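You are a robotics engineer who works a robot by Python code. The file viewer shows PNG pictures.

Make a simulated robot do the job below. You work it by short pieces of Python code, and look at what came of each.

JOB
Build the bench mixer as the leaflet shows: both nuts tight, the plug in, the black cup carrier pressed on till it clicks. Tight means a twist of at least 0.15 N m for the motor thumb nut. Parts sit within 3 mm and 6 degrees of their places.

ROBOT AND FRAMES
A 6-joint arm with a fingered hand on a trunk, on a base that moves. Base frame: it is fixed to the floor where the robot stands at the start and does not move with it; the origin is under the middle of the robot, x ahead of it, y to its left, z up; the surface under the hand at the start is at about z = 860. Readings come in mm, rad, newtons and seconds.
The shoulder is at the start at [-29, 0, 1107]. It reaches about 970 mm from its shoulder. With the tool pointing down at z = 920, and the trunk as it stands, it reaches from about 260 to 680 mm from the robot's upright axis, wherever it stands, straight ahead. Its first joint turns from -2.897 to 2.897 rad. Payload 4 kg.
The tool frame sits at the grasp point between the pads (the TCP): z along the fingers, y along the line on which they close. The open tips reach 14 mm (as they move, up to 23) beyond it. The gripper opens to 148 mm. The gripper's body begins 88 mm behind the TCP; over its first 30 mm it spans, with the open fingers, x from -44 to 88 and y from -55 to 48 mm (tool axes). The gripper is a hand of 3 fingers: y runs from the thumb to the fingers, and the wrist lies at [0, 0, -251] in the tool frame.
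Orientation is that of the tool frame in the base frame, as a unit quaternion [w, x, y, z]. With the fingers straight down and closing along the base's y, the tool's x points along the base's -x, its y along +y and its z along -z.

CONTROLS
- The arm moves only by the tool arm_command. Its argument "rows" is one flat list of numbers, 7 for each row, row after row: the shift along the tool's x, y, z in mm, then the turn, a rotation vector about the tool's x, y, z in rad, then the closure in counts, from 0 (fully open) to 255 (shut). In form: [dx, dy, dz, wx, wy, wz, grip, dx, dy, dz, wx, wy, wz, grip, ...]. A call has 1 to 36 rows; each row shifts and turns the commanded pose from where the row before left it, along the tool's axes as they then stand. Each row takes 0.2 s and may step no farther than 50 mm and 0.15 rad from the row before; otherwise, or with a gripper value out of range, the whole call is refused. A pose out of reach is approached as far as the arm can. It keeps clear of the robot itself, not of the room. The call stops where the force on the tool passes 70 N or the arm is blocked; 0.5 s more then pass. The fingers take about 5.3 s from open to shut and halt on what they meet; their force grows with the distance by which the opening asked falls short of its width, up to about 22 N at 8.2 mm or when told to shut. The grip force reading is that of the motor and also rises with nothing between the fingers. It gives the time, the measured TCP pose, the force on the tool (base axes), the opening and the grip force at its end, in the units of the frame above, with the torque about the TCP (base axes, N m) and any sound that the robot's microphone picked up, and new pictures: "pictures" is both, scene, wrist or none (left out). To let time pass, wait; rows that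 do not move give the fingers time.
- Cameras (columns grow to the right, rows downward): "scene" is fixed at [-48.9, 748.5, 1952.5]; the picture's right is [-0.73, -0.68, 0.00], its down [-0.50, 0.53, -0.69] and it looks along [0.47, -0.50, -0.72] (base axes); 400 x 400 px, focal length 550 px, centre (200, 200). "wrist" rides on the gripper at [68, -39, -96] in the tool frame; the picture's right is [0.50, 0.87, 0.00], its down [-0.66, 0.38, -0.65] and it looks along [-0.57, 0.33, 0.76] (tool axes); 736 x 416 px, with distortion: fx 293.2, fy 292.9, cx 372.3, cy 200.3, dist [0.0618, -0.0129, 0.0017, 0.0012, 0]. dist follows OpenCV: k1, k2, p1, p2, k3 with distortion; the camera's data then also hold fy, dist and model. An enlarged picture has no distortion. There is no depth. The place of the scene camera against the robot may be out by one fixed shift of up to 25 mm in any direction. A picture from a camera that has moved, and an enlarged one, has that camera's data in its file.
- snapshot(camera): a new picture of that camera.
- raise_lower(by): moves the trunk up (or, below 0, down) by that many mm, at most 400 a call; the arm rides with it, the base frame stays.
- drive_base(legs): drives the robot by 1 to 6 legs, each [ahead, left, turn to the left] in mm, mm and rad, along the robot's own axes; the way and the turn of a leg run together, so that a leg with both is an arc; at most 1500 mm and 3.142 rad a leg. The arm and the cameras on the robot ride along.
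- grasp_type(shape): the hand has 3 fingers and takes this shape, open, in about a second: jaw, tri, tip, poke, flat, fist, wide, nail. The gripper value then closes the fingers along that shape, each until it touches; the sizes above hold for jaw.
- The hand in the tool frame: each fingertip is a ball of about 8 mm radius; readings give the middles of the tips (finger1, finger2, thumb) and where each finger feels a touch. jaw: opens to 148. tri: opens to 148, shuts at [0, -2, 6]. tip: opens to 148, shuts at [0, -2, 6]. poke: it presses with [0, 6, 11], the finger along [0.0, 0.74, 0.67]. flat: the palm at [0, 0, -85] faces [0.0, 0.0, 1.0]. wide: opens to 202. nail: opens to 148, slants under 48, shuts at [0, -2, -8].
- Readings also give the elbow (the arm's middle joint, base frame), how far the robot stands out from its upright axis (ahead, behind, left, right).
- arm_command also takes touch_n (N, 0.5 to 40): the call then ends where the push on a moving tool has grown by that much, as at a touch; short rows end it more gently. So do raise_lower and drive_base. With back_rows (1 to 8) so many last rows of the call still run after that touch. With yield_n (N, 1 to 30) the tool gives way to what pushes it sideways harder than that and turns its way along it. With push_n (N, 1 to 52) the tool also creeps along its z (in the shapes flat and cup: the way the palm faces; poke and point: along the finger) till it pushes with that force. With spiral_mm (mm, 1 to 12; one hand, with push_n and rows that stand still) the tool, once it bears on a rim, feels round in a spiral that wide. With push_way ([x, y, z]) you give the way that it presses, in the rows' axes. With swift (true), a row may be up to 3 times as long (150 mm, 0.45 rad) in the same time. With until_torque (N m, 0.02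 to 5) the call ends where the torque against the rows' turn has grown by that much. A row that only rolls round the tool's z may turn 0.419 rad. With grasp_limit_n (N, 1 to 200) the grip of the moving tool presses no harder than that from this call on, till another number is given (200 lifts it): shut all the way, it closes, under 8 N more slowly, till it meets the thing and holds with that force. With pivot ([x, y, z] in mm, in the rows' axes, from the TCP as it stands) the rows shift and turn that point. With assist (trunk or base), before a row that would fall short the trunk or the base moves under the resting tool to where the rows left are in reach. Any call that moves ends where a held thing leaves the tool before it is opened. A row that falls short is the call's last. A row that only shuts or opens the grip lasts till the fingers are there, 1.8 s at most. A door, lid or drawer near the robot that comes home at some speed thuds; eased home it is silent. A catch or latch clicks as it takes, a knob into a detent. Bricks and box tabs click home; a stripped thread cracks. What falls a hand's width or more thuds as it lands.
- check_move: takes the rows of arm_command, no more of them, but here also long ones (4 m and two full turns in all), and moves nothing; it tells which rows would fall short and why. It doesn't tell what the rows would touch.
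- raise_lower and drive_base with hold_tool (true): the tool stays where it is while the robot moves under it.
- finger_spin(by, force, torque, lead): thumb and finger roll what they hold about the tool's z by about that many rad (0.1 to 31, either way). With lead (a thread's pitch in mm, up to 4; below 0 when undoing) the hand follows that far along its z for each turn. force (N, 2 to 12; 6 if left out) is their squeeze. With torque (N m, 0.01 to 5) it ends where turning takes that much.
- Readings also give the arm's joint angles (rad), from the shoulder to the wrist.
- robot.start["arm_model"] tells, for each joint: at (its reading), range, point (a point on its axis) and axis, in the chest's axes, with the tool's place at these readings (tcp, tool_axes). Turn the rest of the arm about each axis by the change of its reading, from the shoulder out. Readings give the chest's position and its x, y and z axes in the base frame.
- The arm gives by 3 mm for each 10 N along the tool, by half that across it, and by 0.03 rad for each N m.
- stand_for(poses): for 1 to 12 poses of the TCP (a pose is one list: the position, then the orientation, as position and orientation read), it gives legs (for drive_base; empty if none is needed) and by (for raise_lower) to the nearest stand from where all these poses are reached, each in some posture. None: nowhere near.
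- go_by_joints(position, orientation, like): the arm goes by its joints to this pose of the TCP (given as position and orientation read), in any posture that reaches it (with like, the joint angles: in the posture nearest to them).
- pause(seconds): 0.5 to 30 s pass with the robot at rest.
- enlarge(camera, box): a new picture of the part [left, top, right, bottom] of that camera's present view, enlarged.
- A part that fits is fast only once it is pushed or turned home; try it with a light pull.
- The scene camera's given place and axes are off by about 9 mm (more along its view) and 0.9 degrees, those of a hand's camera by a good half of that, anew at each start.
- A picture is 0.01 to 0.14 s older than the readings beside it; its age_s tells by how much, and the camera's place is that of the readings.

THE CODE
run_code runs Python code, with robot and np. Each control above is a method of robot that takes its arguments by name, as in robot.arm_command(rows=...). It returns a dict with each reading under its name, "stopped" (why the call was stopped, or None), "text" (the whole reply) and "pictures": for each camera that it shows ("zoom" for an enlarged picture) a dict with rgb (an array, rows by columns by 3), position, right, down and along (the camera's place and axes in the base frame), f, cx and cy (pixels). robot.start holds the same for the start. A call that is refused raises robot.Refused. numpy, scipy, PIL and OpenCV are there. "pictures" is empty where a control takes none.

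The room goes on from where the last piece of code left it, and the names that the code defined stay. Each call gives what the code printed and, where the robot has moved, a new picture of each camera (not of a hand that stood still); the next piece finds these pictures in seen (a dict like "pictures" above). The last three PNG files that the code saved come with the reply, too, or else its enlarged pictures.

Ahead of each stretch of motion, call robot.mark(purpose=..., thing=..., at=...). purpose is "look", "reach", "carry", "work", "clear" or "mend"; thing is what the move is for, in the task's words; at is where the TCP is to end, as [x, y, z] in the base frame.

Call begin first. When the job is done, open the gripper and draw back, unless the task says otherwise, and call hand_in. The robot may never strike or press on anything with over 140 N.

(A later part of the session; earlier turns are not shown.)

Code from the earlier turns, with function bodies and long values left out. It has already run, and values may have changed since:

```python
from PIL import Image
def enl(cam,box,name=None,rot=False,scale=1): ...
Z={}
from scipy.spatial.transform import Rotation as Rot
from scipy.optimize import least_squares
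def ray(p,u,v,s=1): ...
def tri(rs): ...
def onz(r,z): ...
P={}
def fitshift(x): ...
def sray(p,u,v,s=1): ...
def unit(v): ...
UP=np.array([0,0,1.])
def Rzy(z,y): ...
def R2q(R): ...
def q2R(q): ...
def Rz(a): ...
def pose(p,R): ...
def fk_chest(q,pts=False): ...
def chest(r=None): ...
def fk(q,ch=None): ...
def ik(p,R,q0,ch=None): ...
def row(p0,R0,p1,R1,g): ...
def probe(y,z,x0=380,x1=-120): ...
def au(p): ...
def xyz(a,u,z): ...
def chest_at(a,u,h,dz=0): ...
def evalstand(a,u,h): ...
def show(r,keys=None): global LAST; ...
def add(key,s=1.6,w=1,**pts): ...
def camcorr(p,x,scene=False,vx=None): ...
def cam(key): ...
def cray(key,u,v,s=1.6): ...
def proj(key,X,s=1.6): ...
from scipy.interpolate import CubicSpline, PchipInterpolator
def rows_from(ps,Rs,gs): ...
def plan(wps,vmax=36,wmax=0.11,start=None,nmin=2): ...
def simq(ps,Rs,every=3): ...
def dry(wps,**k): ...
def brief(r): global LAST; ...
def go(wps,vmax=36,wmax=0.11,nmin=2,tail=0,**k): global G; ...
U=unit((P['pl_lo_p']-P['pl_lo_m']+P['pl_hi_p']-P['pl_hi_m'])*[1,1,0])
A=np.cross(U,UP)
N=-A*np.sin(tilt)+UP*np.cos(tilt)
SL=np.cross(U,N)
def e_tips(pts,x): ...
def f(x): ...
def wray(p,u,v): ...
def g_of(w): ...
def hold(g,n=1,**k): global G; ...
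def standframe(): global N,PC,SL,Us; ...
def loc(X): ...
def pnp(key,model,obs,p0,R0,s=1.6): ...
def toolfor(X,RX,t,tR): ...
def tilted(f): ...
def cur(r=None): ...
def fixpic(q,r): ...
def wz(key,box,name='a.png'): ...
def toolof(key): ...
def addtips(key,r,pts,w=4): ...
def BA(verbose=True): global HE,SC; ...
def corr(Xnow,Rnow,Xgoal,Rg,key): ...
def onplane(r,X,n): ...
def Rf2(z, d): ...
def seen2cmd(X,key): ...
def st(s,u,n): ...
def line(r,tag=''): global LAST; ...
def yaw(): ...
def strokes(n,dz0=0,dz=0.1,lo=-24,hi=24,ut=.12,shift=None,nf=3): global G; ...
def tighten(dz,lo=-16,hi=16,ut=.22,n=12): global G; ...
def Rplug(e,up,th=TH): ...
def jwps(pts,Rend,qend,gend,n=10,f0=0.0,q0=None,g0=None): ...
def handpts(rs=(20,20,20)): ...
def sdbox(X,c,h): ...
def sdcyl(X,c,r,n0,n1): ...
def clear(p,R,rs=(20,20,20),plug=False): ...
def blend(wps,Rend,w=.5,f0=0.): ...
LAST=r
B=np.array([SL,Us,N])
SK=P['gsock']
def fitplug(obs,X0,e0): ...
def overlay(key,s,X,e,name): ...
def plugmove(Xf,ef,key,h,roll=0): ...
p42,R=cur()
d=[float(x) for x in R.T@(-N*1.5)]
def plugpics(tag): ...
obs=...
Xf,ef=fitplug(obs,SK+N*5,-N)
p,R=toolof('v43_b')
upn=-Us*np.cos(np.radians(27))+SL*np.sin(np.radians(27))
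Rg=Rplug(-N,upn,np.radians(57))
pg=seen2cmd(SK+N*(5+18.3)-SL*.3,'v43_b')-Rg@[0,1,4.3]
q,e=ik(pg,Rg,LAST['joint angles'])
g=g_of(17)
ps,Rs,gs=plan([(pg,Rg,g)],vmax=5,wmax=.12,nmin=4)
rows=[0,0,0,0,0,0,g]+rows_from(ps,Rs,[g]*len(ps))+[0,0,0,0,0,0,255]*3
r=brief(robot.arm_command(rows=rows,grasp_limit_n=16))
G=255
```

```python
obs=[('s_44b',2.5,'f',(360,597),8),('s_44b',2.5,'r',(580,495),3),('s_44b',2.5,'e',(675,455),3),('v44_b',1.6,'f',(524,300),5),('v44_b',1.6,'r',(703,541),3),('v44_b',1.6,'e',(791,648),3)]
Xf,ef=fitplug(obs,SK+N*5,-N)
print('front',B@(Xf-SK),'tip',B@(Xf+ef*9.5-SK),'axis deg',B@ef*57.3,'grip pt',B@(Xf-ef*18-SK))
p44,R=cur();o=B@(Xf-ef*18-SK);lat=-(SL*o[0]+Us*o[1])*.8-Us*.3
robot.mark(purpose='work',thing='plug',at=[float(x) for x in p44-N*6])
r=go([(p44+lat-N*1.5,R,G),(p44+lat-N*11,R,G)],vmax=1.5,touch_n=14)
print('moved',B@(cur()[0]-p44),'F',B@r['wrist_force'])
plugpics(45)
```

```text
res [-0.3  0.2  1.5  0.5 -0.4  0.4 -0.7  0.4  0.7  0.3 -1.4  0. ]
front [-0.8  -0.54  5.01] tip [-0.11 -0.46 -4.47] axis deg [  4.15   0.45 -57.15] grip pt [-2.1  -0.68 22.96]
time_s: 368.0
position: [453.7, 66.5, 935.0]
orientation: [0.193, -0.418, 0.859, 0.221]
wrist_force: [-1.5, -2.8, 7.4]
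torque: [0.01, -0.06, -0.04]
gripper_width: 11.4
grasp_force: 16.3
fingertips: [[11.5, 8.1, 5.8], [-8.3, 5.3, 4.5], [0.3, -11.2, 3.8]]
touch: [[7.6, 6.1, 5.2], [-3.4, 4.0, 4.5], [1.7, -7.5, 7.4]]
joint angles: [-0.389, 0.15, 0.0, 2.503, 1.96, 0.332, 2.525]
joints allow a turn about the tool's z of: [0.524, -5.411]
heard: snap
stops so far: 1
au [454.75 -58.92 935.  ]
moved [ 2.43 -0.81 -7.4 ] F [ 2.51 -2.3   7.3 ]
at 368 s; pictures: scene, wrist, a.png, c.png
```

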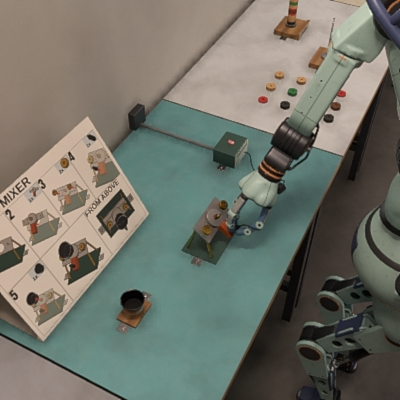

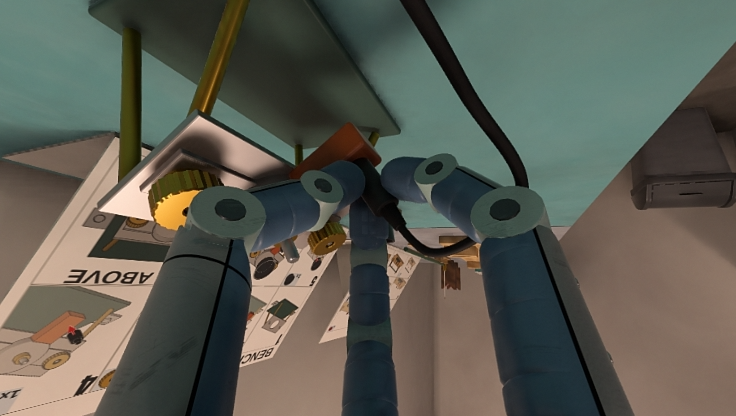

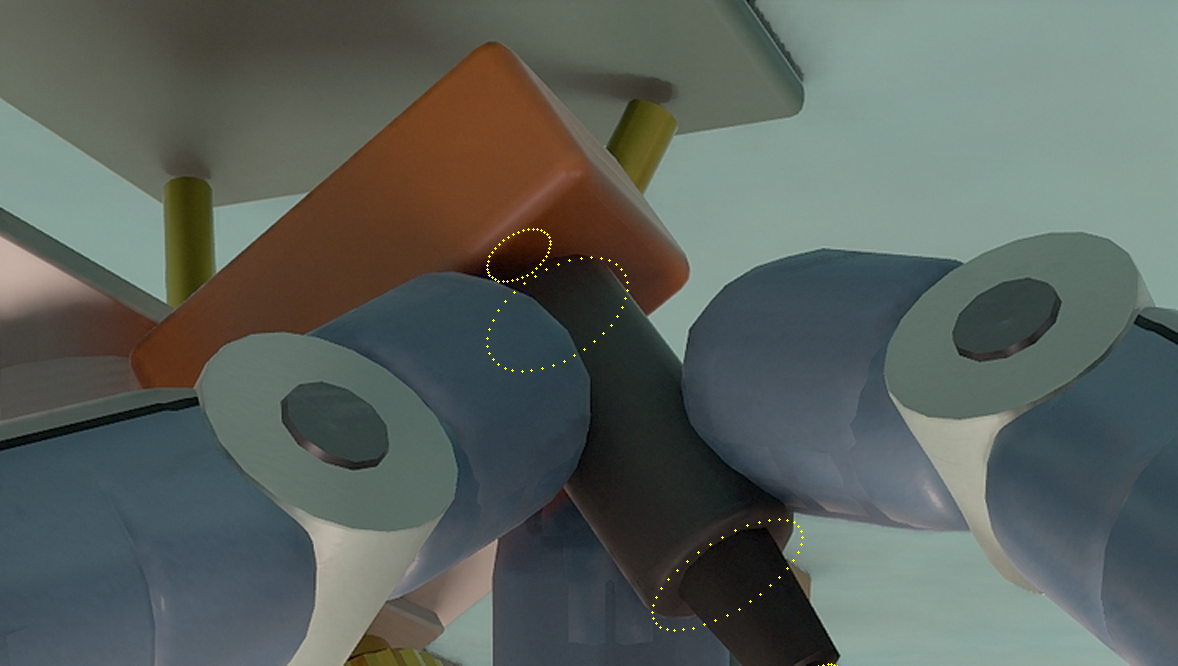

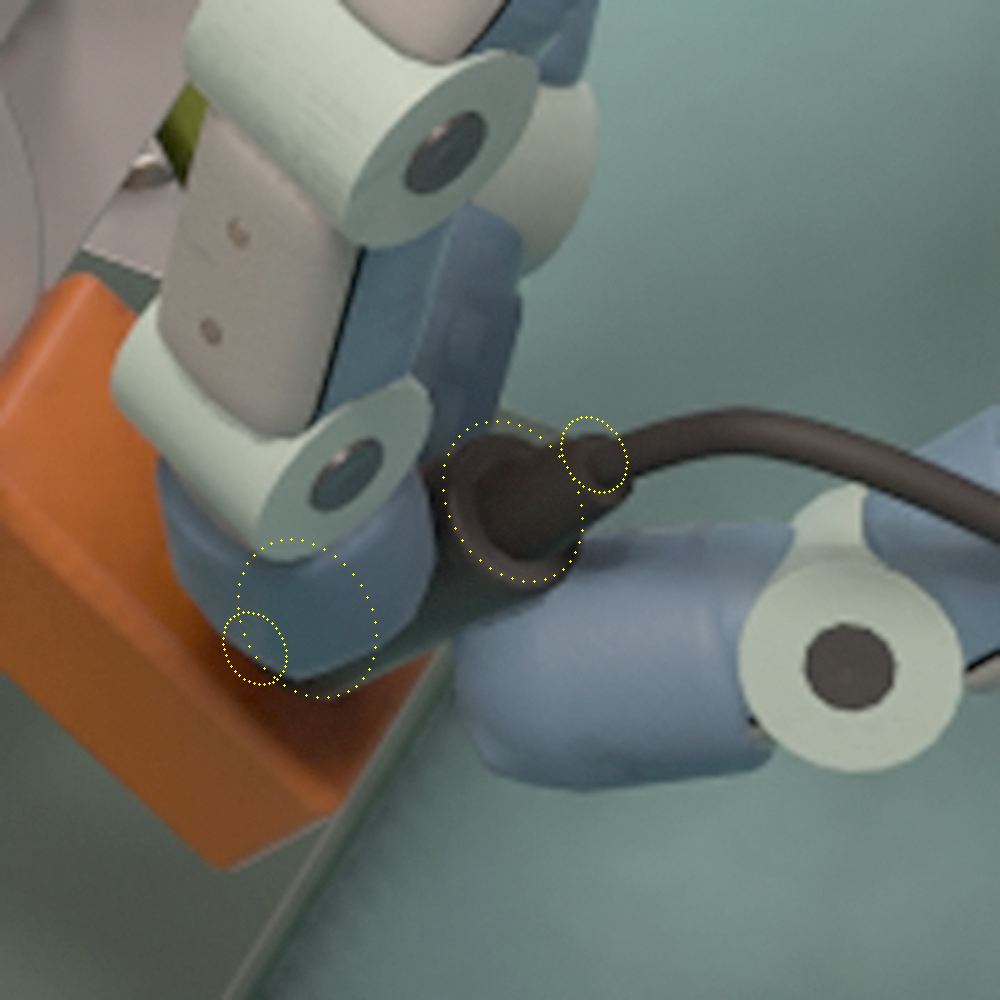

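```python
p45,R=cur();d=R.T@(N*4.6+SL*.4-Us*.5)/3;d=[float(x) for x in d]
r=brief(robot.arm_command(rows=(d+[0,0,0,255])*3+[0,0,0,0,0,0,255]*3))
print('moved',B@(cur()[0]-p45),'F',B@r['mean force'],B@r['wrist_force'])
plugpics(46)
```

```text
time_s: 369.3
position: [453.4, 66.1, 936.2]
orientation: [0.192, -0.418, 0.86, 0.221]
wrist_force: [2.7, -2.4, 0.3]
mean force: [2.18, -2.25, -0.04]
torque: [-0.08, -0.09, -0.02]
gripper_width: 11.0
grasp_force: 16.3
fingertips: [[11.6, 7.0, 6.5], [-9.2, 3.6, 5.2], [-0.2, -12.4, 4.9]]
touch: [[8.0, 5.6, 3.9], [-4.0, 3.2, 4.8], [0.7, -8.0, 7.9]]
joint angles: [-0.391, 0.145, 0.0, 2.506, 1.958, 0.326, 2.532]
joints allow a turn about the tool's z of: [0.524, -5.585]
stops so far: 1
au [454.35 -59.22 936.2 ]
moved [ 0.16 -0.61  0.65] F [ 1.2  -2.75 -0.91] [ 1.77 -3.03 -0.9 ]
at 369 s; pictures: scene, wrist, a.png, c.png
```

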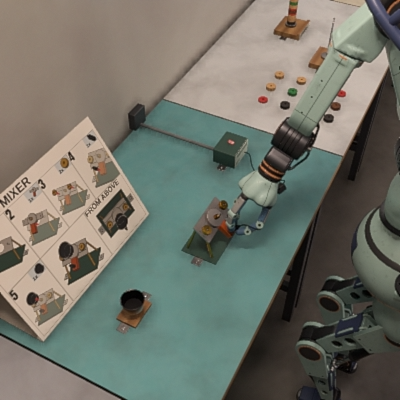

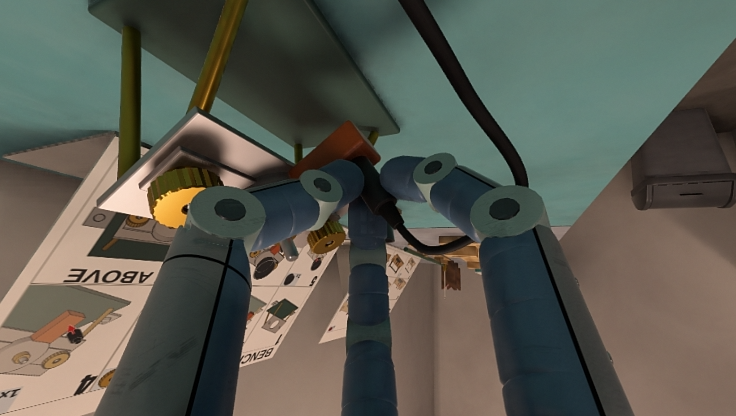

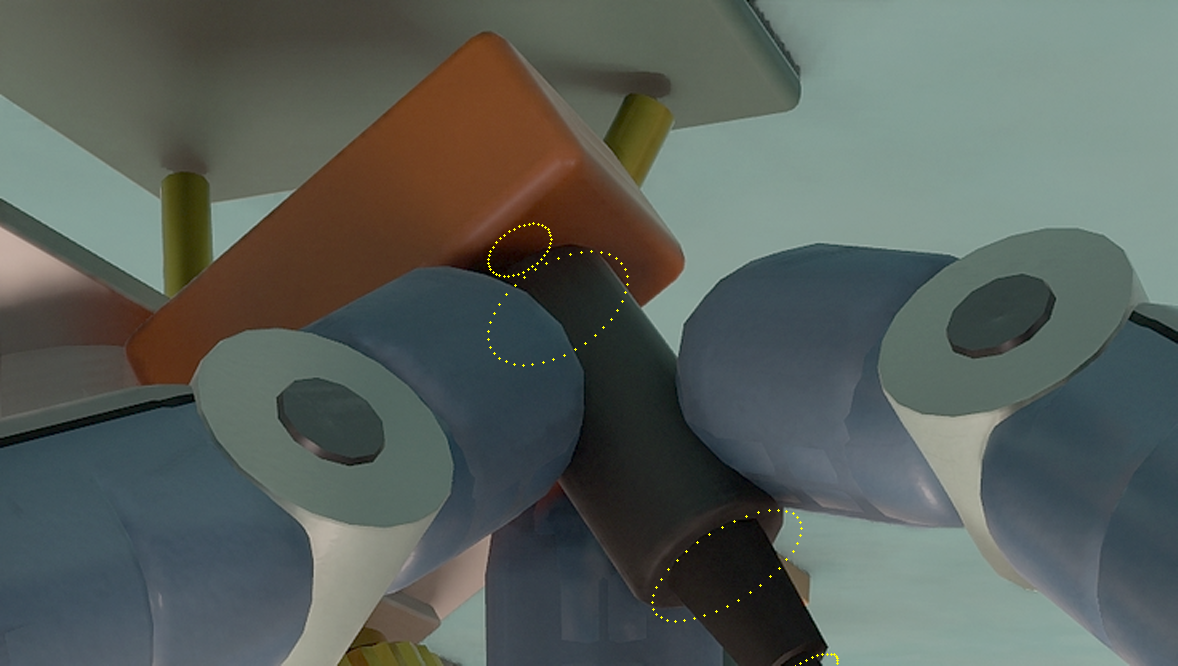

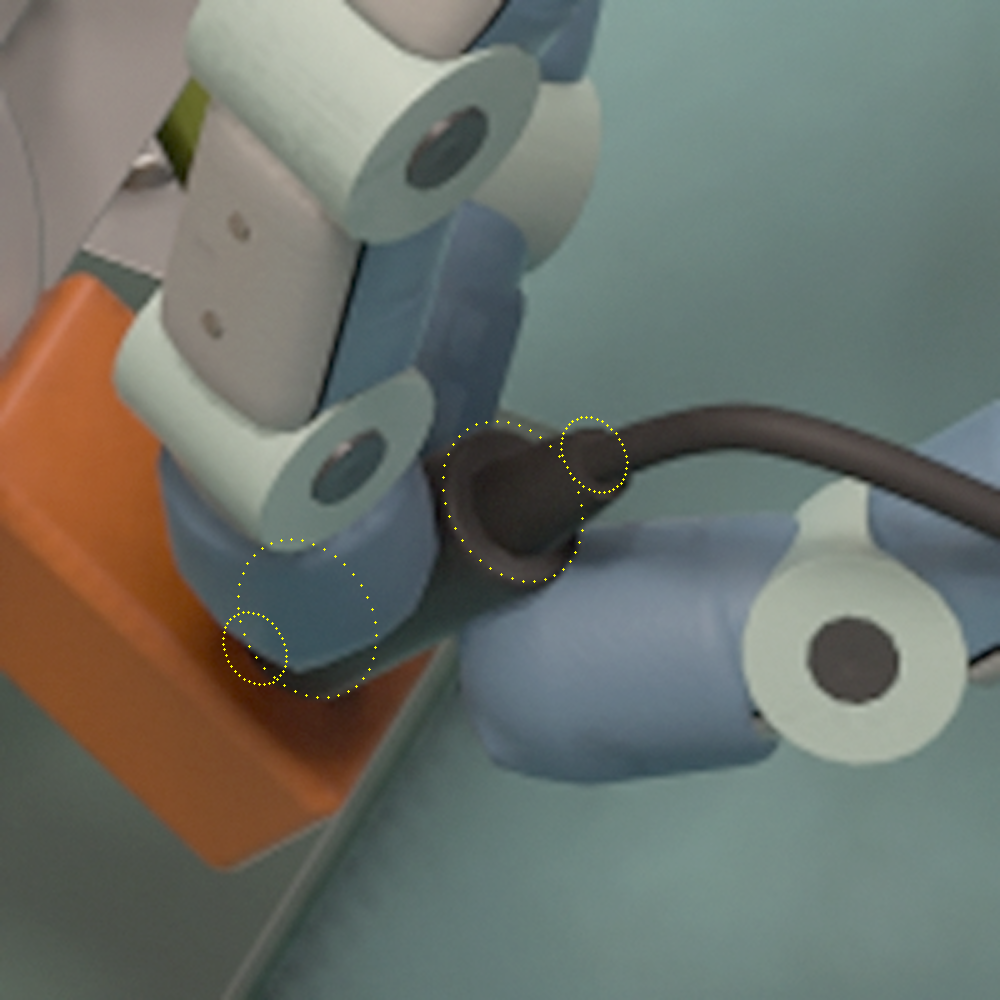

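```python
def fitcircle(obs,c0,n0,r0,free_n=False,fix_r=False):
    a=unit(np.cross(n0,Us));b=np.cross(n0,a)
    def un(x): return c0+x[:3],(unit(n0+a*x[4]+b*x[5]) if free_n else n0),(r0 if fix_r else r0+x[3])
    def f(x):
        c,n,r=un(x)
        return np.r_[[np.linalg.norm(onplane(cray(k,u,v,s),c,n)-c)-r for k,s,pts in obs for u,v in pts],x*1e-4]
    so=least_squares(f,np.zeros(6),x_scale=[1,1,1,1,.02,.02]);print('res',so.fun[:-6].round(1));return un(so.x)
cc,_,cr=fitcircle([('s_cup',2,[(170,290),(456,272),(320,160),(305,403)]),('v6_cup',1.6,[(133,420),(165,367),(331,575),(297,640)]),('w_cup',1.6,[(576,568),(782,520),(715,484),(650,607)]),('v13_a',1.6,[(220,558),(248,538),(330,612),(305,637)])],P['cuptop'],UP,30)
print(au(cc),cr)
cb,_,cbr=fitcircle([('s_cup',2,[(320,458),(250,438),(400,432)]),('v6_cup',1.6,[(446,470),(340,322),(402,367)]),('w_cup',1.6,[(660,419),(590,437),(715,438)]),('v13_a',1.6,[(300,506),(340,527),(358,565)])],cc-UP*30,UP,26)
print(au(cb),cbr)
print('block top',au(tri([cray('v6_cup',572,387),cray('w_cup',555,349),cray('s_cup',534,321,2)])[0]))
print('hub r',[np.linalg.norm((onz(cray('v6_cup',u,v),868)-cc)[:2]) for u,v in ((459,395),(425,352),(447,368))])
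Rcp=Rf2(-UP,np.cross(Us,UP));Rcs=Rf2(-N,SL)
print(ik(cc,Rcp,[-.8,.9,0,1,-.1,1.1,0]),ik(st(-1,0,90),Rcs,[-.8,.1,0,2.4,-1.5,.5,1.2]))
```

```text
res [-0.2  0.3  0.1  0.1 -0.6  0.4  0.4 -0.3 -0.4  0.4 -0.8  0.7  0.2 -0.4  0.5 -0.4]
[574.75 214.01 909.84] 27.005615664339913
res [-0.1 -0.4  0.8  0.3 -0.1  0.9 -1.  -0.1  0.9 -0.3  0.1 -1. ]
[575.02 214.   881.38] 21.736755542970673
block top [549.62 179.35 865.95]
hub r [np.float64(10.179231367091647), np.float64(9.233436874639539), np.float64(10.744420013480019)]
(array([-0.85,  0.98,  0.  ,  0.86, -0.12,  1.21, -0.17]), np.float64(1.736943838368913e-13)) (array([-0.9 ,  0.03,  0.  ,  2.41, -1.34,  0.59,  0.97]), np.float64(4.68254310540074e-13))
at 369 s; pictures: none, as the robot has not moved
```

```python
p,R=cur();hov=cc+UP*38
qh,e=ik(hov,Rcp,[-.85,.9,0,.9,-.1,1.2,-.17]);print(qh,e)
p1=p-R[:,2]*32+UP*10+A*8;p2=p-R[:,2]*50+UP*25+A*28
q2,e=ik(p2,R,LAST['joint angles']);print(ik(p1,R,LAST['joint angles'])[0],q2)
sp=PchipInterpolator([0,.35,.75,1],np.array([au(p2),[505,-5,1040],[555,155,1015],au(hov)]))
GC2=g_of(64);g1=g_of(20)
wps=[(p1,R,g1),(p2,R,g1)]+[(xyz(*sp(s)),Rot.from_matrix(fk(q2+(qh-q2)*s)[1]).as_matrix(),g1+(GC2-g1)*s) for s in np.linspace(0,1,15)[1:]]
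ps,Rs,gs=plan(wps,16,.145);print(len(ps));simq(ps,Rs)
print([clear(a,b,(22,)*3,True) for a,b in zip(ps,Rs)][:24])
```

```text
[-0.86  0.95  0.    0.82 -0.12  1.28 -0.18] 1.804805385745272e-08
[-0.35  0.02  0.    2.5   1.54  0.33  2.94] [-0.31 -0.04  0.    2.44  1.2   0.38  3.27]
43
0 [455. -60. 937.] [-0.39  0.15  0.    2.51  1.96  0.33  2.53] 0.0
3 [453. -73. 968.] [-0.35  0.04  0.    2.51  1.6   0.32  2.87] 0.0
6 [ 470.  -83. 1006.] [-0.3  -0.04  0.    2.43  1.18  0.4   3.22] 0.0
9 [ 477.  -69. 1018.] [-0.29 -0.01  0.    2.36  1.07  0.5   2.91] 0.0
12 [ 485.  -52. 1029.] [-0.3   0.02  0.    2.26  0.97  0.6   2.61] 0.0
15 [ 494.  -32. 1037.] [-0.33  0.08  0.    2.16  0.87  0.68  2.32] 0.0
18 [ 503.  -11. 1040.] [-0.37  0.14  0.    2.05  0.77  0.75  2.03] 0.0
21 [ 513.   16. 1039.] [-0.43  0.21  0.    1.92  0.67  0.81  1.75] 0.0
24 [ 524.   50. 1036.] [-0.5   0.3   0.    1.78  0.55  0.87  1.49] 0.0
27 [ 535.   88. 1031.] [-0.58  0.41  0.    1.61  0.44  0.94  1.23] 0.0
30 [ 546.  125. 1024.] [-0.65  0.52  0.    1.42  0.32  1.02  0.97] 0.0
33 [ 555.  155. 1015.] [-0.71  0.63  0.    1.24  0.2   1.12  0.68] 0.0
36 [563. 180. 998.] [-0.77  0.74  0.    1.07  0.09  1.19  0.38] 0.0
39 [570. 201. 971.] [-0.82  0.86  0.    0.92 -0.03  1.25  0.05] 0.0
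42 [575. 214. 948.] [-0.86  0.95  0.    0.82 -0.12  1.28 -0.18] 0.0
[('block', 0.1), ('plug', 2.9), ('plug', 0.0), ('plug', 1.8), ('plug', 12.5), ('plug', 26.9), ('plug', 35.2), ('plug', 38.4), ('plug', 40.6), ('plug', 43.9), ('shaft', 45.4), ('shaft', 44.9), ('shaft', 44.6), ('shaft', 44.9), ('shaft', 45.8), ('shaft', 47.6), ('shaft', 50.3), ('shaft', 53.8), ('shaft', 58.8), ('np', 62.8), ('np', 63.9), ('np', 66.5), ('plate', 70.8), ('plate', 74.8)]
at 369 s; pictures: none, as the robot has not moved
```

```python
p1=p-R[:,2]*30;p2=p-R[:,2]*52+UP*10+A*14
w1=[(p1,R@Rz(-3),g1),(p2,R@Rz(-25),g1)]
G=g1;ps,Rs,gs=plan(w1,12,.13);simq(ps,Rs,1);cl=[clear(a,b,(19.5,)*3,True) for a,b in zip(ps,Rs)];print(cl)
rows=[0,0,0,0,0,0,g1]+rows_from(ps,Rs,gs);t=robot.check_move(rows=rows)['text'];print(t)
assert 'every row' in t and min(c[1] for c in cl[1:])>0
robot.mark(purpose='clear',thing='plug',at=[float(x) for x in p2])
r=brief(robot.arm_command(rows=rows))
Z['s_47']=enl('scene',[190,170,300,280],'b.png',False,2.5)
Z['s_47b']=enl('scene',[222,212,252,242],None);overlay('s_47b',2.5,SK,-N,'c.png')
wz('v47_a',[225,20,525,230],None);overlay('v47_a',1.6,SK,-N,'a.png')
```

```text
0 [455. -60. 937.] [-0.39  0.15  0.    2.51  1.96  0.33  2.53] 0.0
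1 [453. -62. 940.] [-0.39  0.13  0.    2.51  1.93  0.33  2.55] 0.0
2 [449. -66. 947.] [-0.38  0.1   0.    2.52  1.87  0.32  2.59] 0.0
3 [447. -71. 955.] [-0.37  0.07  0.    2.53  1.78  0.32  2.66] 0.0
4 [446. -75. 964.] [-0.36  0.04  0.    2.53  1.67  0.32  2.72] 0.0
5 [447. -79. 972.] [-0.34  0.01  0.    2.53  1.57  0.33  2.71] 0.0
6 [449. -82. 981.] [-0.33 -0.01  0.    2.52  1.46  0.34  2.69] 0.0
7 [452. -84. 987.] [-0.32 -0.03  0.    2.5   1.38  0.35  2.68] 0.0
8 [454. -85. 990.] [-0.32 -0.03  0.    2.5   1.35  0.35  2.67] 0.0
[('block', -0.8), ('plug', 2.7), ('plug', 2.4), ('plug', 3.4), ('plug', 6.5), ('plug', 11.6), ('plug', 18.2), ('plug', 23.7), ('plug', 26.3)]
every row is in reach
fingertips at the last pose, as now bent (base frame): [[451.0, 38.0, 978.0], [457.0, 53.0, 991.0], [471.0, 42.0, 986.0]]
time_s: 372.1
position: [460.0, 42.3, 990.0]
orientation: [0.235, -0.593, 0.75, 0.174]
wrist_force: [0.2, -0.1, 0.5]
torque: [0.0, 0.0, 0.01]
gripper_width: 23.8
grasp_force: 0.1
fingertips: [[17.3, 10.1, 5.9], [-17.4, 9.7, 5.3], [-0.5, -19.9, 6.2]]
joint angles: [-0.319, -0.033, 0.0, 2.494, 1.335, 0.354, 2.693]
joints allow a turn about the tool's z of: [0.349, -5.585]
stops so far: 1
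au [454.25 -83.92 990.  ]
at 372 s; pictures: scene, wrist, b.png, c.png, a.png
```

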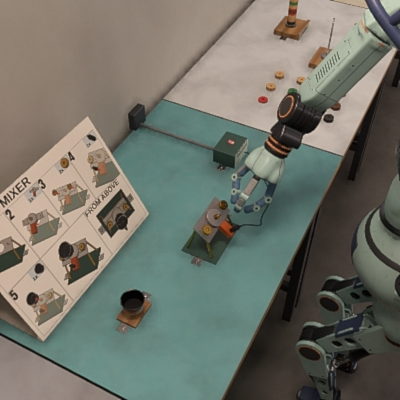

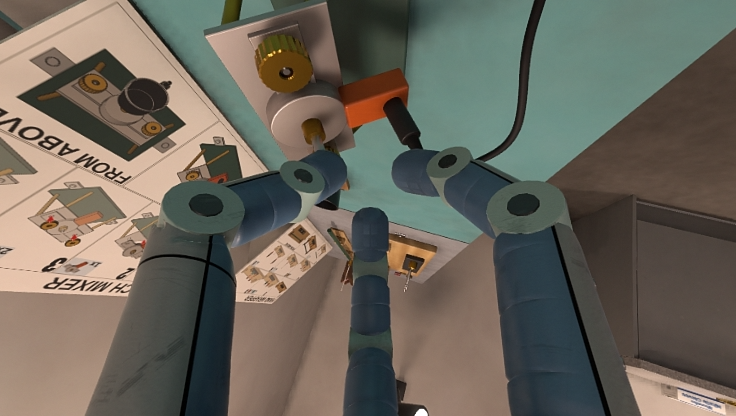

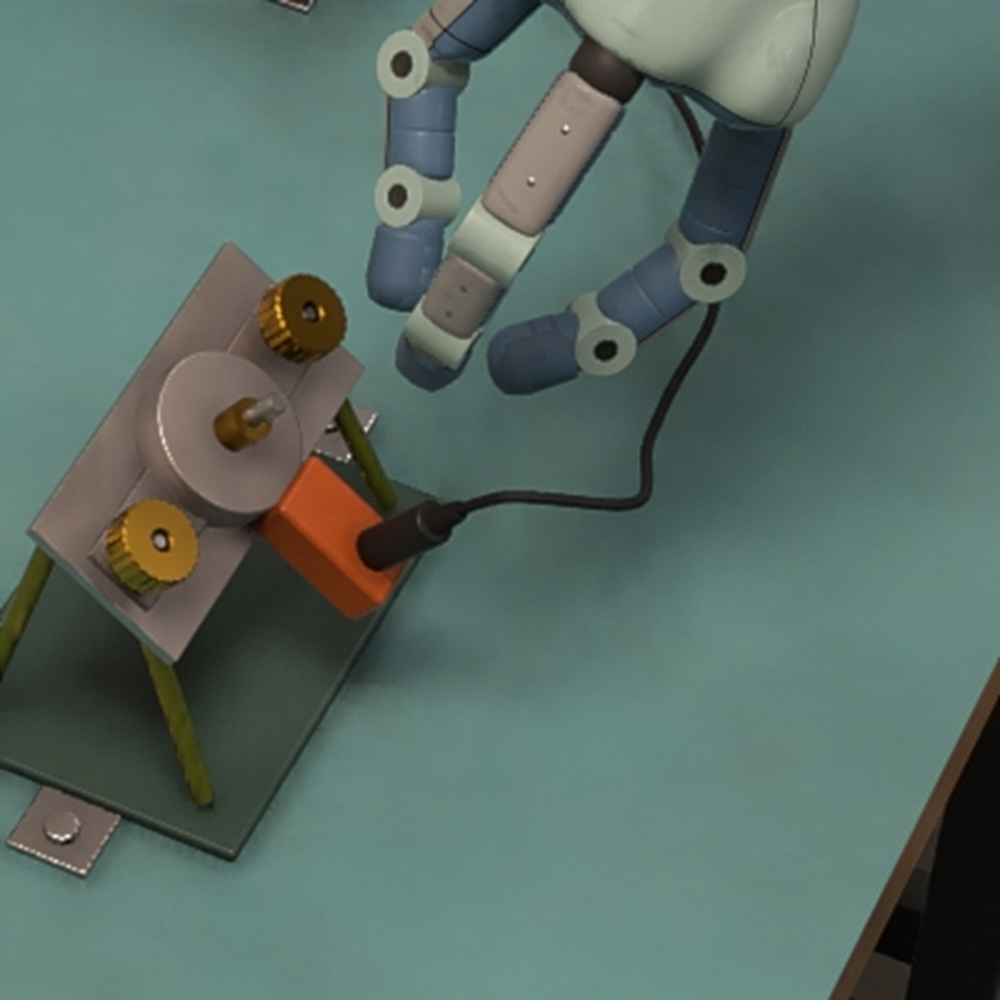

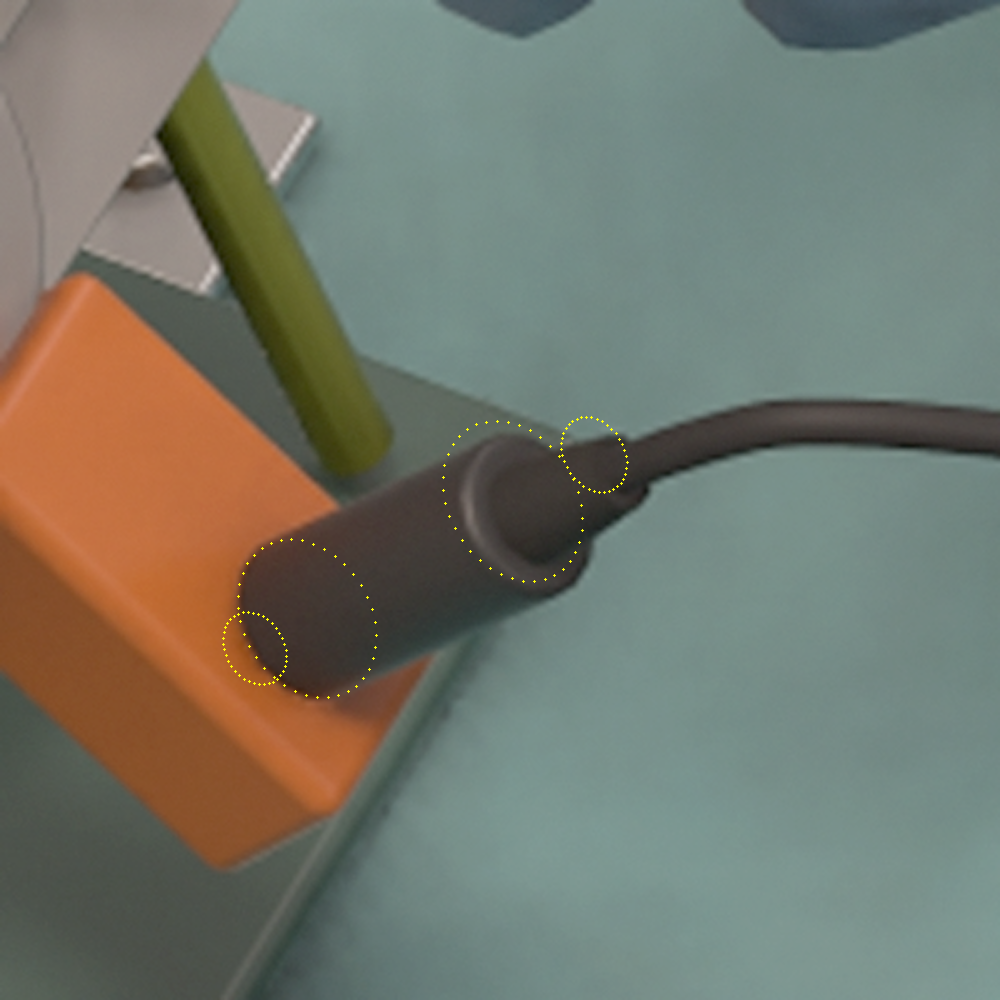

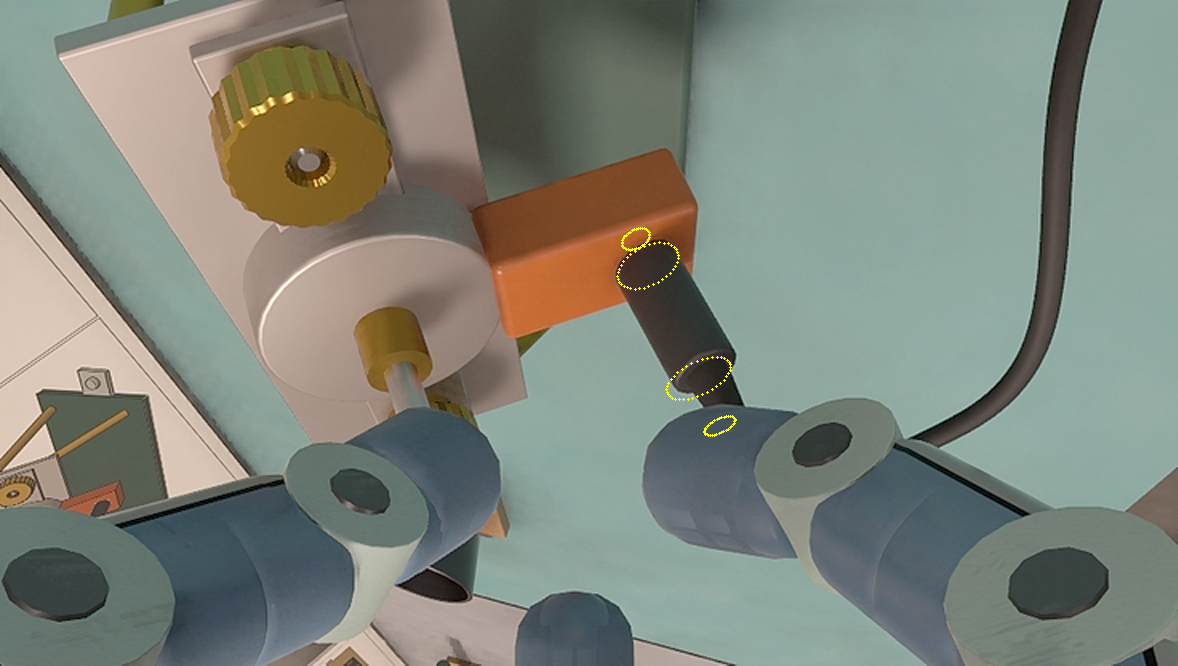

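```python
obs=[('s_47b',2.5,'f',(307,617),4),('s_47b',2.5,'r',(526,516),3),('s_47b',2.5,'e',(620,474),3),('v47_a',1.6,'f',(649,265),2),('v47_a',1.6,'r',(704,371),2)]
Xf,ef=fitplug(obs,SK,-N);print('plug',B@(Xf-SK),B@ef*57.3)
p,R=cur()
wps=jwps([(.35,xyz(500,-10,1025)),(.75,xyz(555,155,1005)),(1,hov)],Rcp,qh,GC2,n=14)
ps,Rs,gs=plan(wps,18,.145);print(len(ps),min(clear(a,b,(26,)*3,True)[1] for a,b in zip(ps,Rs)))
t=robot.check_move(rows=rows_from(ps,Rs,gs))['text'];print(t);assert 'every row' in t
robot.mark(purpose='reach',thing='black cup carrier',at=[float(x) for x in cc-UP*6])
r=go(wps,vmax=18,wmax=.145)
wz('v48_a',[235,40,515,260],'a.png')
Z['s_48']=enl('scene',[95,260,175,340],'c.png',False,2.5)
```

```text
res [-0.5  0.5  0.9 -0.4 -1.  -0.1 -0.8 -0.6  1.5  0.6]
plug [-0.02 -0.24 -0.49] [  3.71   0.59 -57.18]
35 26.3
every row is in reach
fingertips at the last pose, as now bent (base frame): [[480.0, 376.0, 943.0], [513.0, 367.0, 943.0], [489.0, 343.0, 943.0]]
time_s: 379.3
position: [493.5, 363.2, 948.2]
orientation: [-0.001, 0.126, 0.992, 0.001]
wrist_force: [-0.1, -0.8, 0.2]
torque: [0.02, 0.01, 0.02]
gripper_width: 63.3
grasp_force: 0.0
fingertips: [[35.0, 20.7, 6.2], [-34.7, 19.9, 5.7], [0.4, -40.2, 5.5]]
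joint angles: [-0.857, 0.939, 0.0, 0.831, -0.115, 1.274, -0.178]
joints allow a turn about the tool's z of: [3.142, -2.793]
stops so far: 1
au [573.45 215.9  948.2 ]
at 379 s; pictures: scene, wrist, a.png, c.png
```

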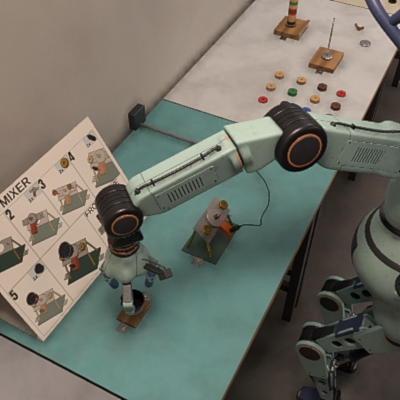

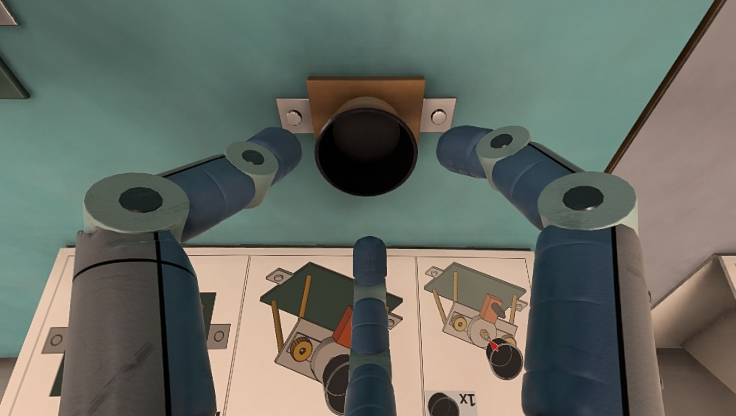

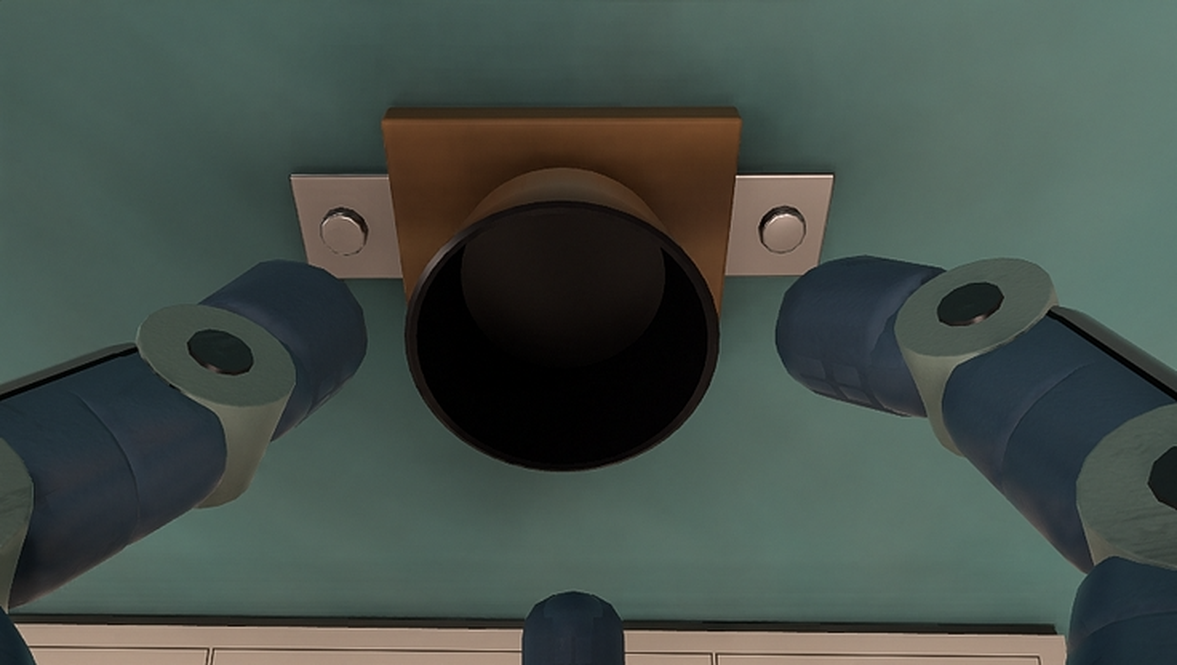

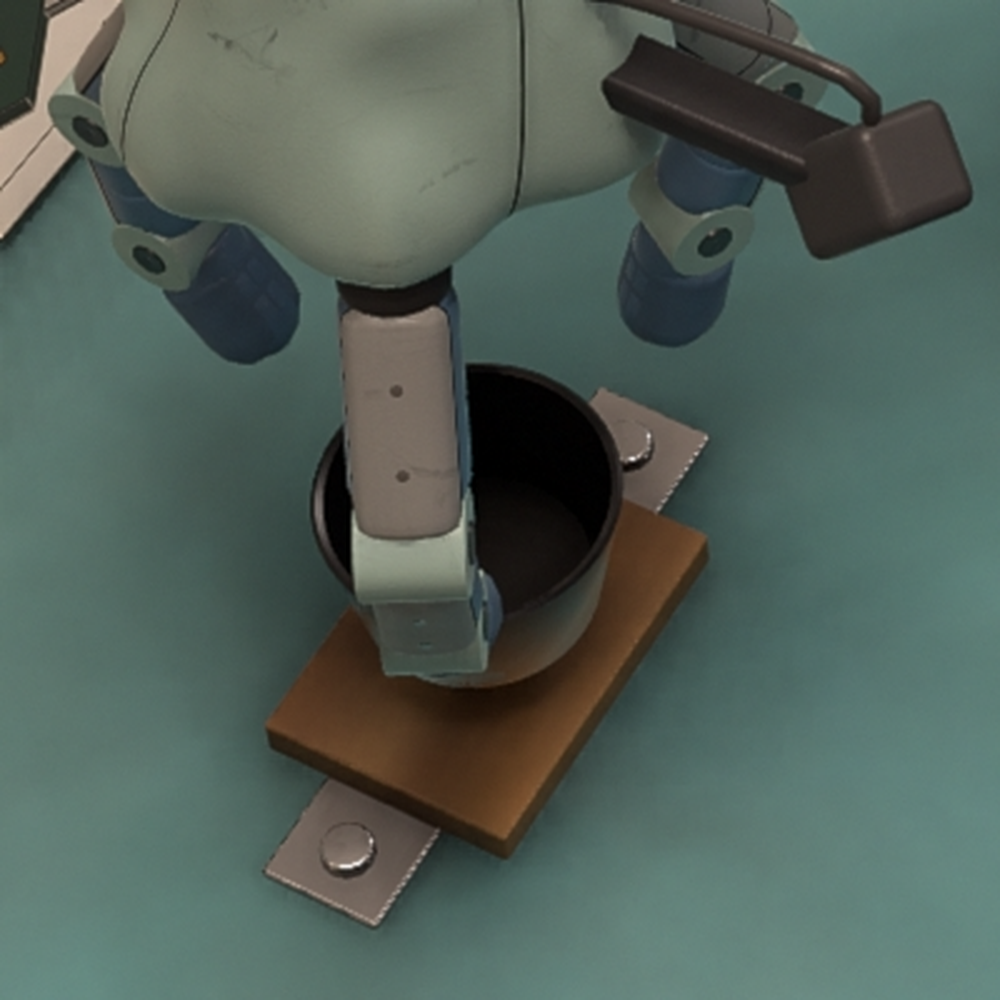

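```python
print(cc, cr, cur())
```

```text
[495.27 361.73 909.84] 27.005615664339913 (array([493.65, 362.23, 948.65]), array([[-0.97,  0.25, -0.  ],
       [ 0.25,  0.97,  0.  ],
       [ 0.  ,  0.  , -1.  ]]))
at 379 s; pictures: none, as the robot has not moved
```

```python
c2,n2,r2=fitcircle([('v48_a',1.6,[(405,331),(719,331),(562,201),(562,472)])],cc,UP,cr,fix_r=True)
print(c2,au(c2),r2, seen2cmd(c2,'v48_a'), toolof('v48_a'))
r=robot.snapshot(camera='wrist');Image.fromarray(r['pictures']['wrist']['rgb']).resize((1472,832)).save('a.png')
r=robot.snapshot(camera='scene');Image.fromarray(r['pictures']['scene']['rgb']).resize((1000,1000)).save('b.png')
Image.fromarray(Z['v48_a']['rgb']).resize((int(Z['v48_a']['rgb'].shape[1]*1.6),int(Z['v48_a']['rgb'].shape[0]*1.6))).save('c.png')
print(LAST['text'])
```

```text
res [-0. -0.  0.  0.]
[496.36 361.37 910.59] [575.71 213.36 910.59] 27.005615664339913 [496.35 361.44 910.3 ] (array([493.66, 362.15, 948.95]), array([[-0.97,  0.25, -0.  ],
       [ 0.25,  0.97,  0.  ],
       [ 0.  ,  0.  , -1.  ]]))
time_s: 379.3
position: [493.5, 363.2, 948.2]
orientation: [-0.001, 0.126, 0.992, 0.001]
wrist_force: [-0.1, -0.8, 0.2]
torque: [0.02, 0.01, 0.02]
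gripper_width: 63.3
grasp_force: 0.0
shape: tip
fingertips: [[35.0, 20.7, 6.2], [-34.7, 19.9, 5.7], [0.4, -40.2, 5.5]]
joint angles: [-0.857, 0.939, 0.0, 0.831, -0.115, 1.274, -0.178]
elbow: [348.0, 50.8, 1263.9]
joints allow a turn about the tool's z of: [3.142, -2.793]
trunk travel left (down, up): [-258.0, 59.0]
robot x, y, heading: [205.2, -239.6, 0.252]
stands out: [503.0, 289.0, 576.0, 260.0]
chest position: [149.8, -252.4, 1111.7]
chest axes: [[0.9571, 0.2488, -0.1484], [-0.2516, 0.9678, 0.0], [0.1436, 0.0374, 0.9889]]
stops so far: 1
at 379 s; pictures: a.png, b.png, c.png
```

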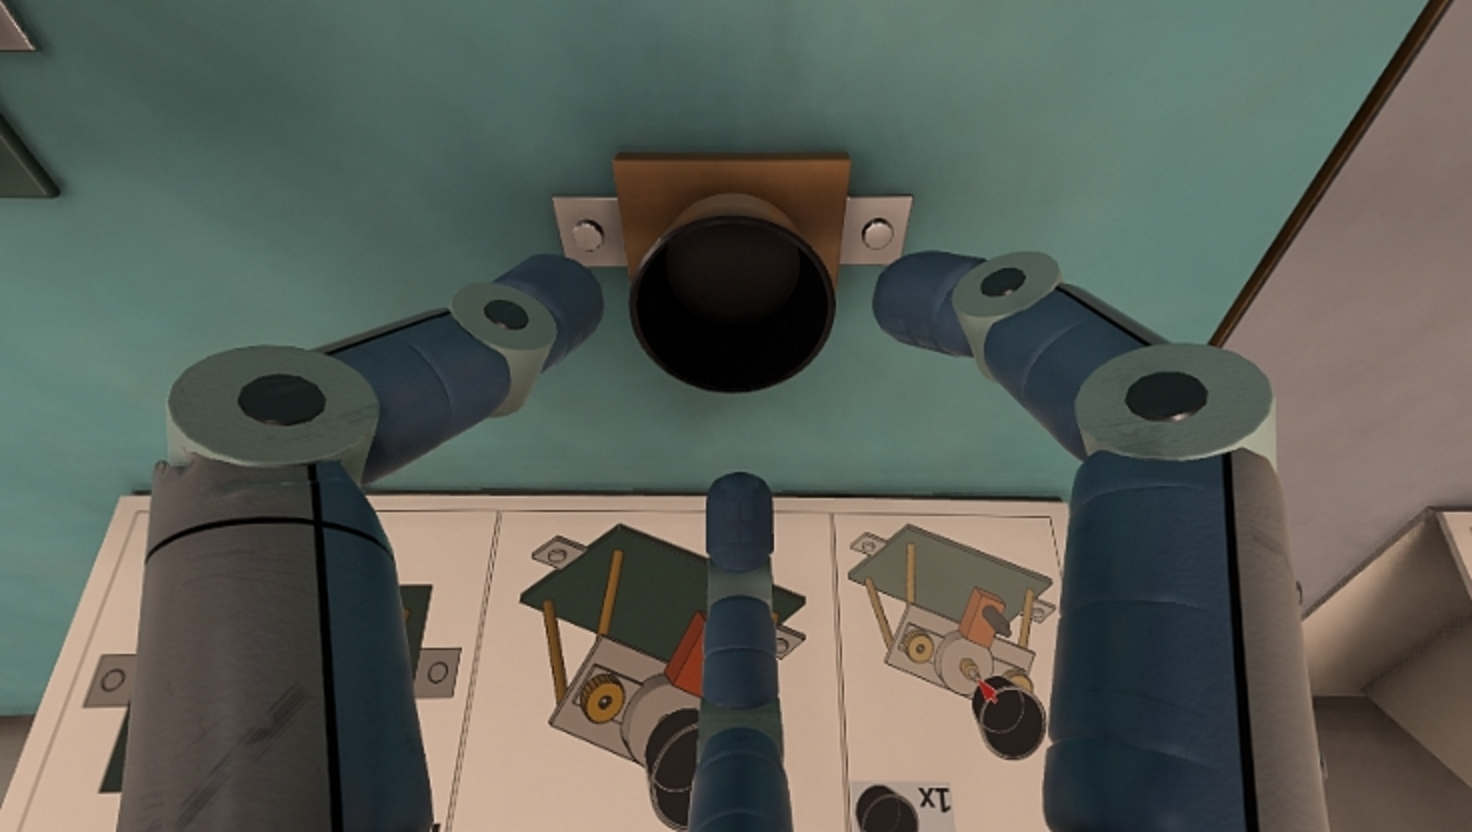

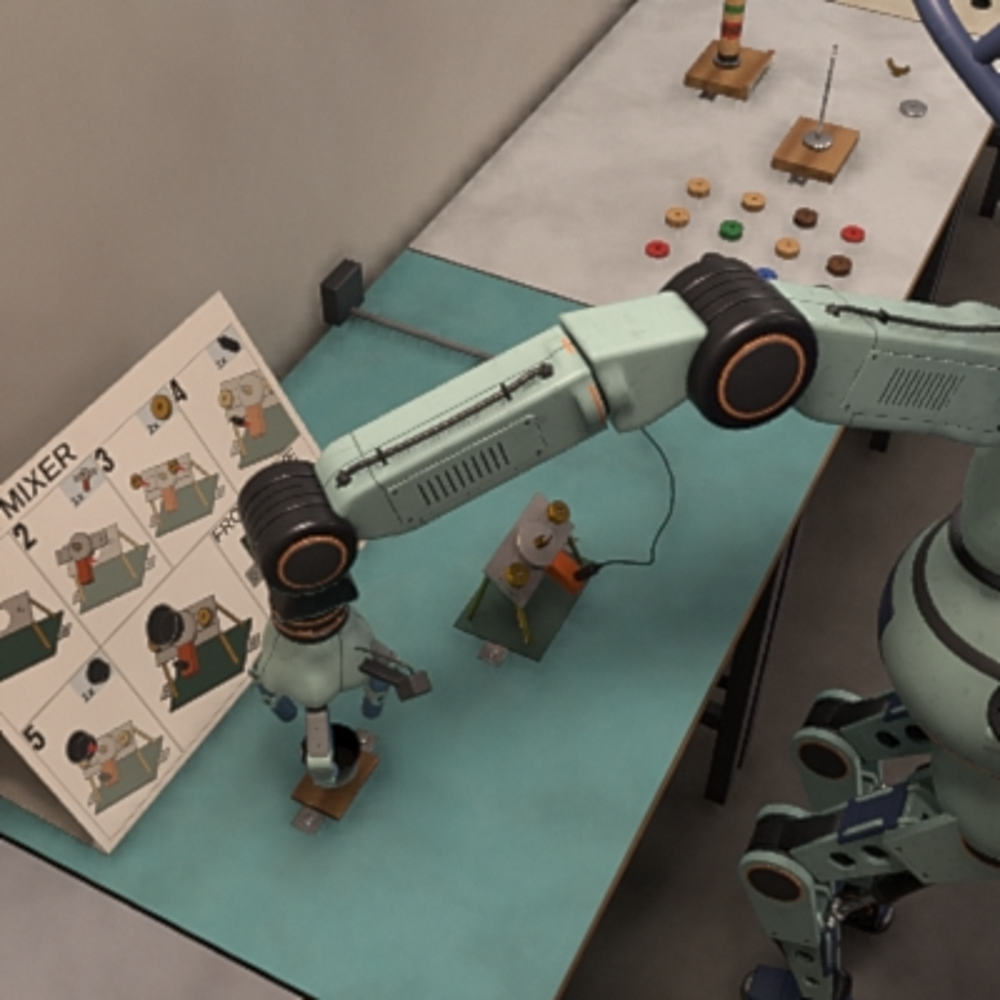

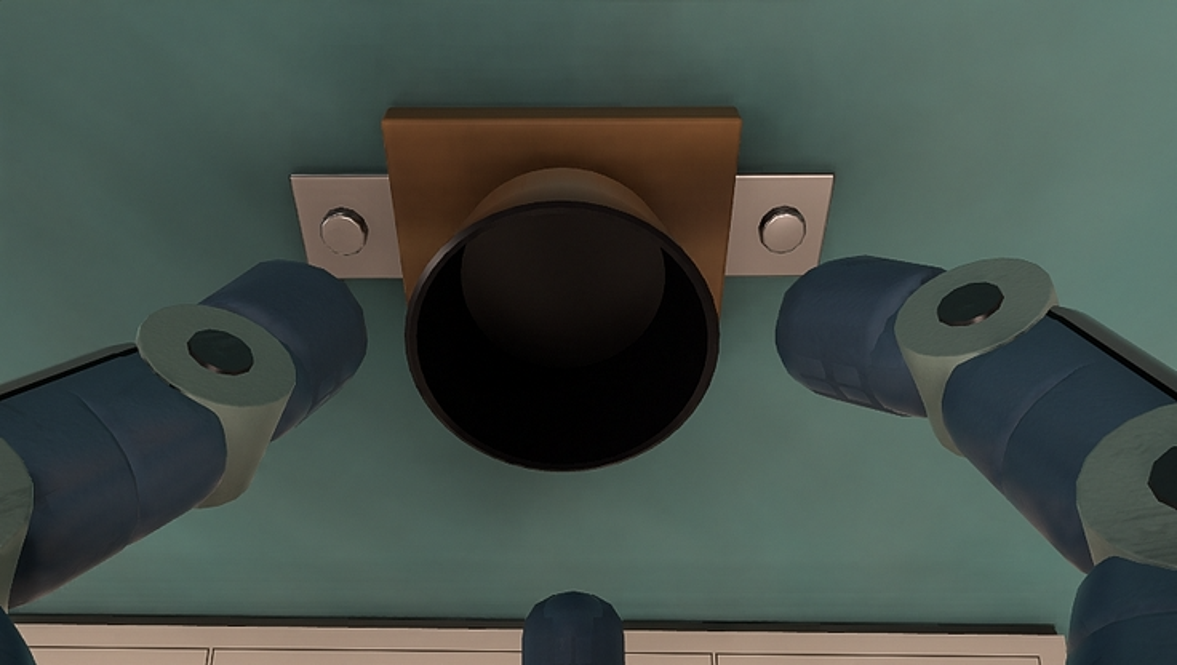

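```python
print({k:au(P[k]) for k in ['cupscrew_m','cupscrew_p']})
print(proj('v48_a',P['cupscrew_m']),proj('v48_a',P['cupscrew_p']))
th=np.linspace(0,2*np.pi,360)
ring=lambda c,r,a=A,b=U: c+r*(np.outer(np.cos(th),a)+np.outer(np.sin(th),b))
q=proj('v48_a',ring(cc,cr));print(q.min(0),q.max(0))
q=proj('v48_a',ring(np.r_[cc[:2],881.4],21.7));print(q.min(0),q.max(0))
```

```text
{'cupscrew_m': array([574.42, 166.65, 862.74]), 'cupscrew_p': array([574.81, 260.67, 862.48])}
[343.82 227.47] [785.46 225.45]
[408.58 193.  ] [723.   465.63]
[455.95 158.43] [676.91 361.67]
at 379 s; pictures: none, as the robot has not moved
```

```python
pg=np.array([496.3,361.45,904.0])
robot.mark(purpose='reach',thing='black cup carrier',at=pg.tolist())
r=go([(np.r_[pg[:2],928],Rcp,GC2),(pg,Rcp,GC2)],vmax=10,touch_n=4)
wz('v49_a',[218,100,518,330],'a.png')
Z['s_49']=enl('scene',[95,260,170,335],'c.png',False,2.5)
```

```text
time_s: 381.7
position: [496.5, 361.2, 903.7]
orientation: [0.002, 0.128, 0.992, -0.001]
wrist_force: [-0.6, -0.4, 0.6]
torque: [0.01, -0.02, -0.01]
gripper_width: 63.3
grasp_force: 0.2
fingertips: [[35.0, 20.7, 6.2], [-34.7, 19.9, 5.7], [0.4, -40.2, 5.5]]
joint angles: [-0.846, 0.991, 0.0, 0.855, -0.124, 1.201, -0.173]
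joints allow a turn about the tool's z of: [3.142, -2.793]
stops so far: 1
au [575.8  213.16 903.7 ]
at 382 s; pictures: scene, wrist, a.png, c.png
```

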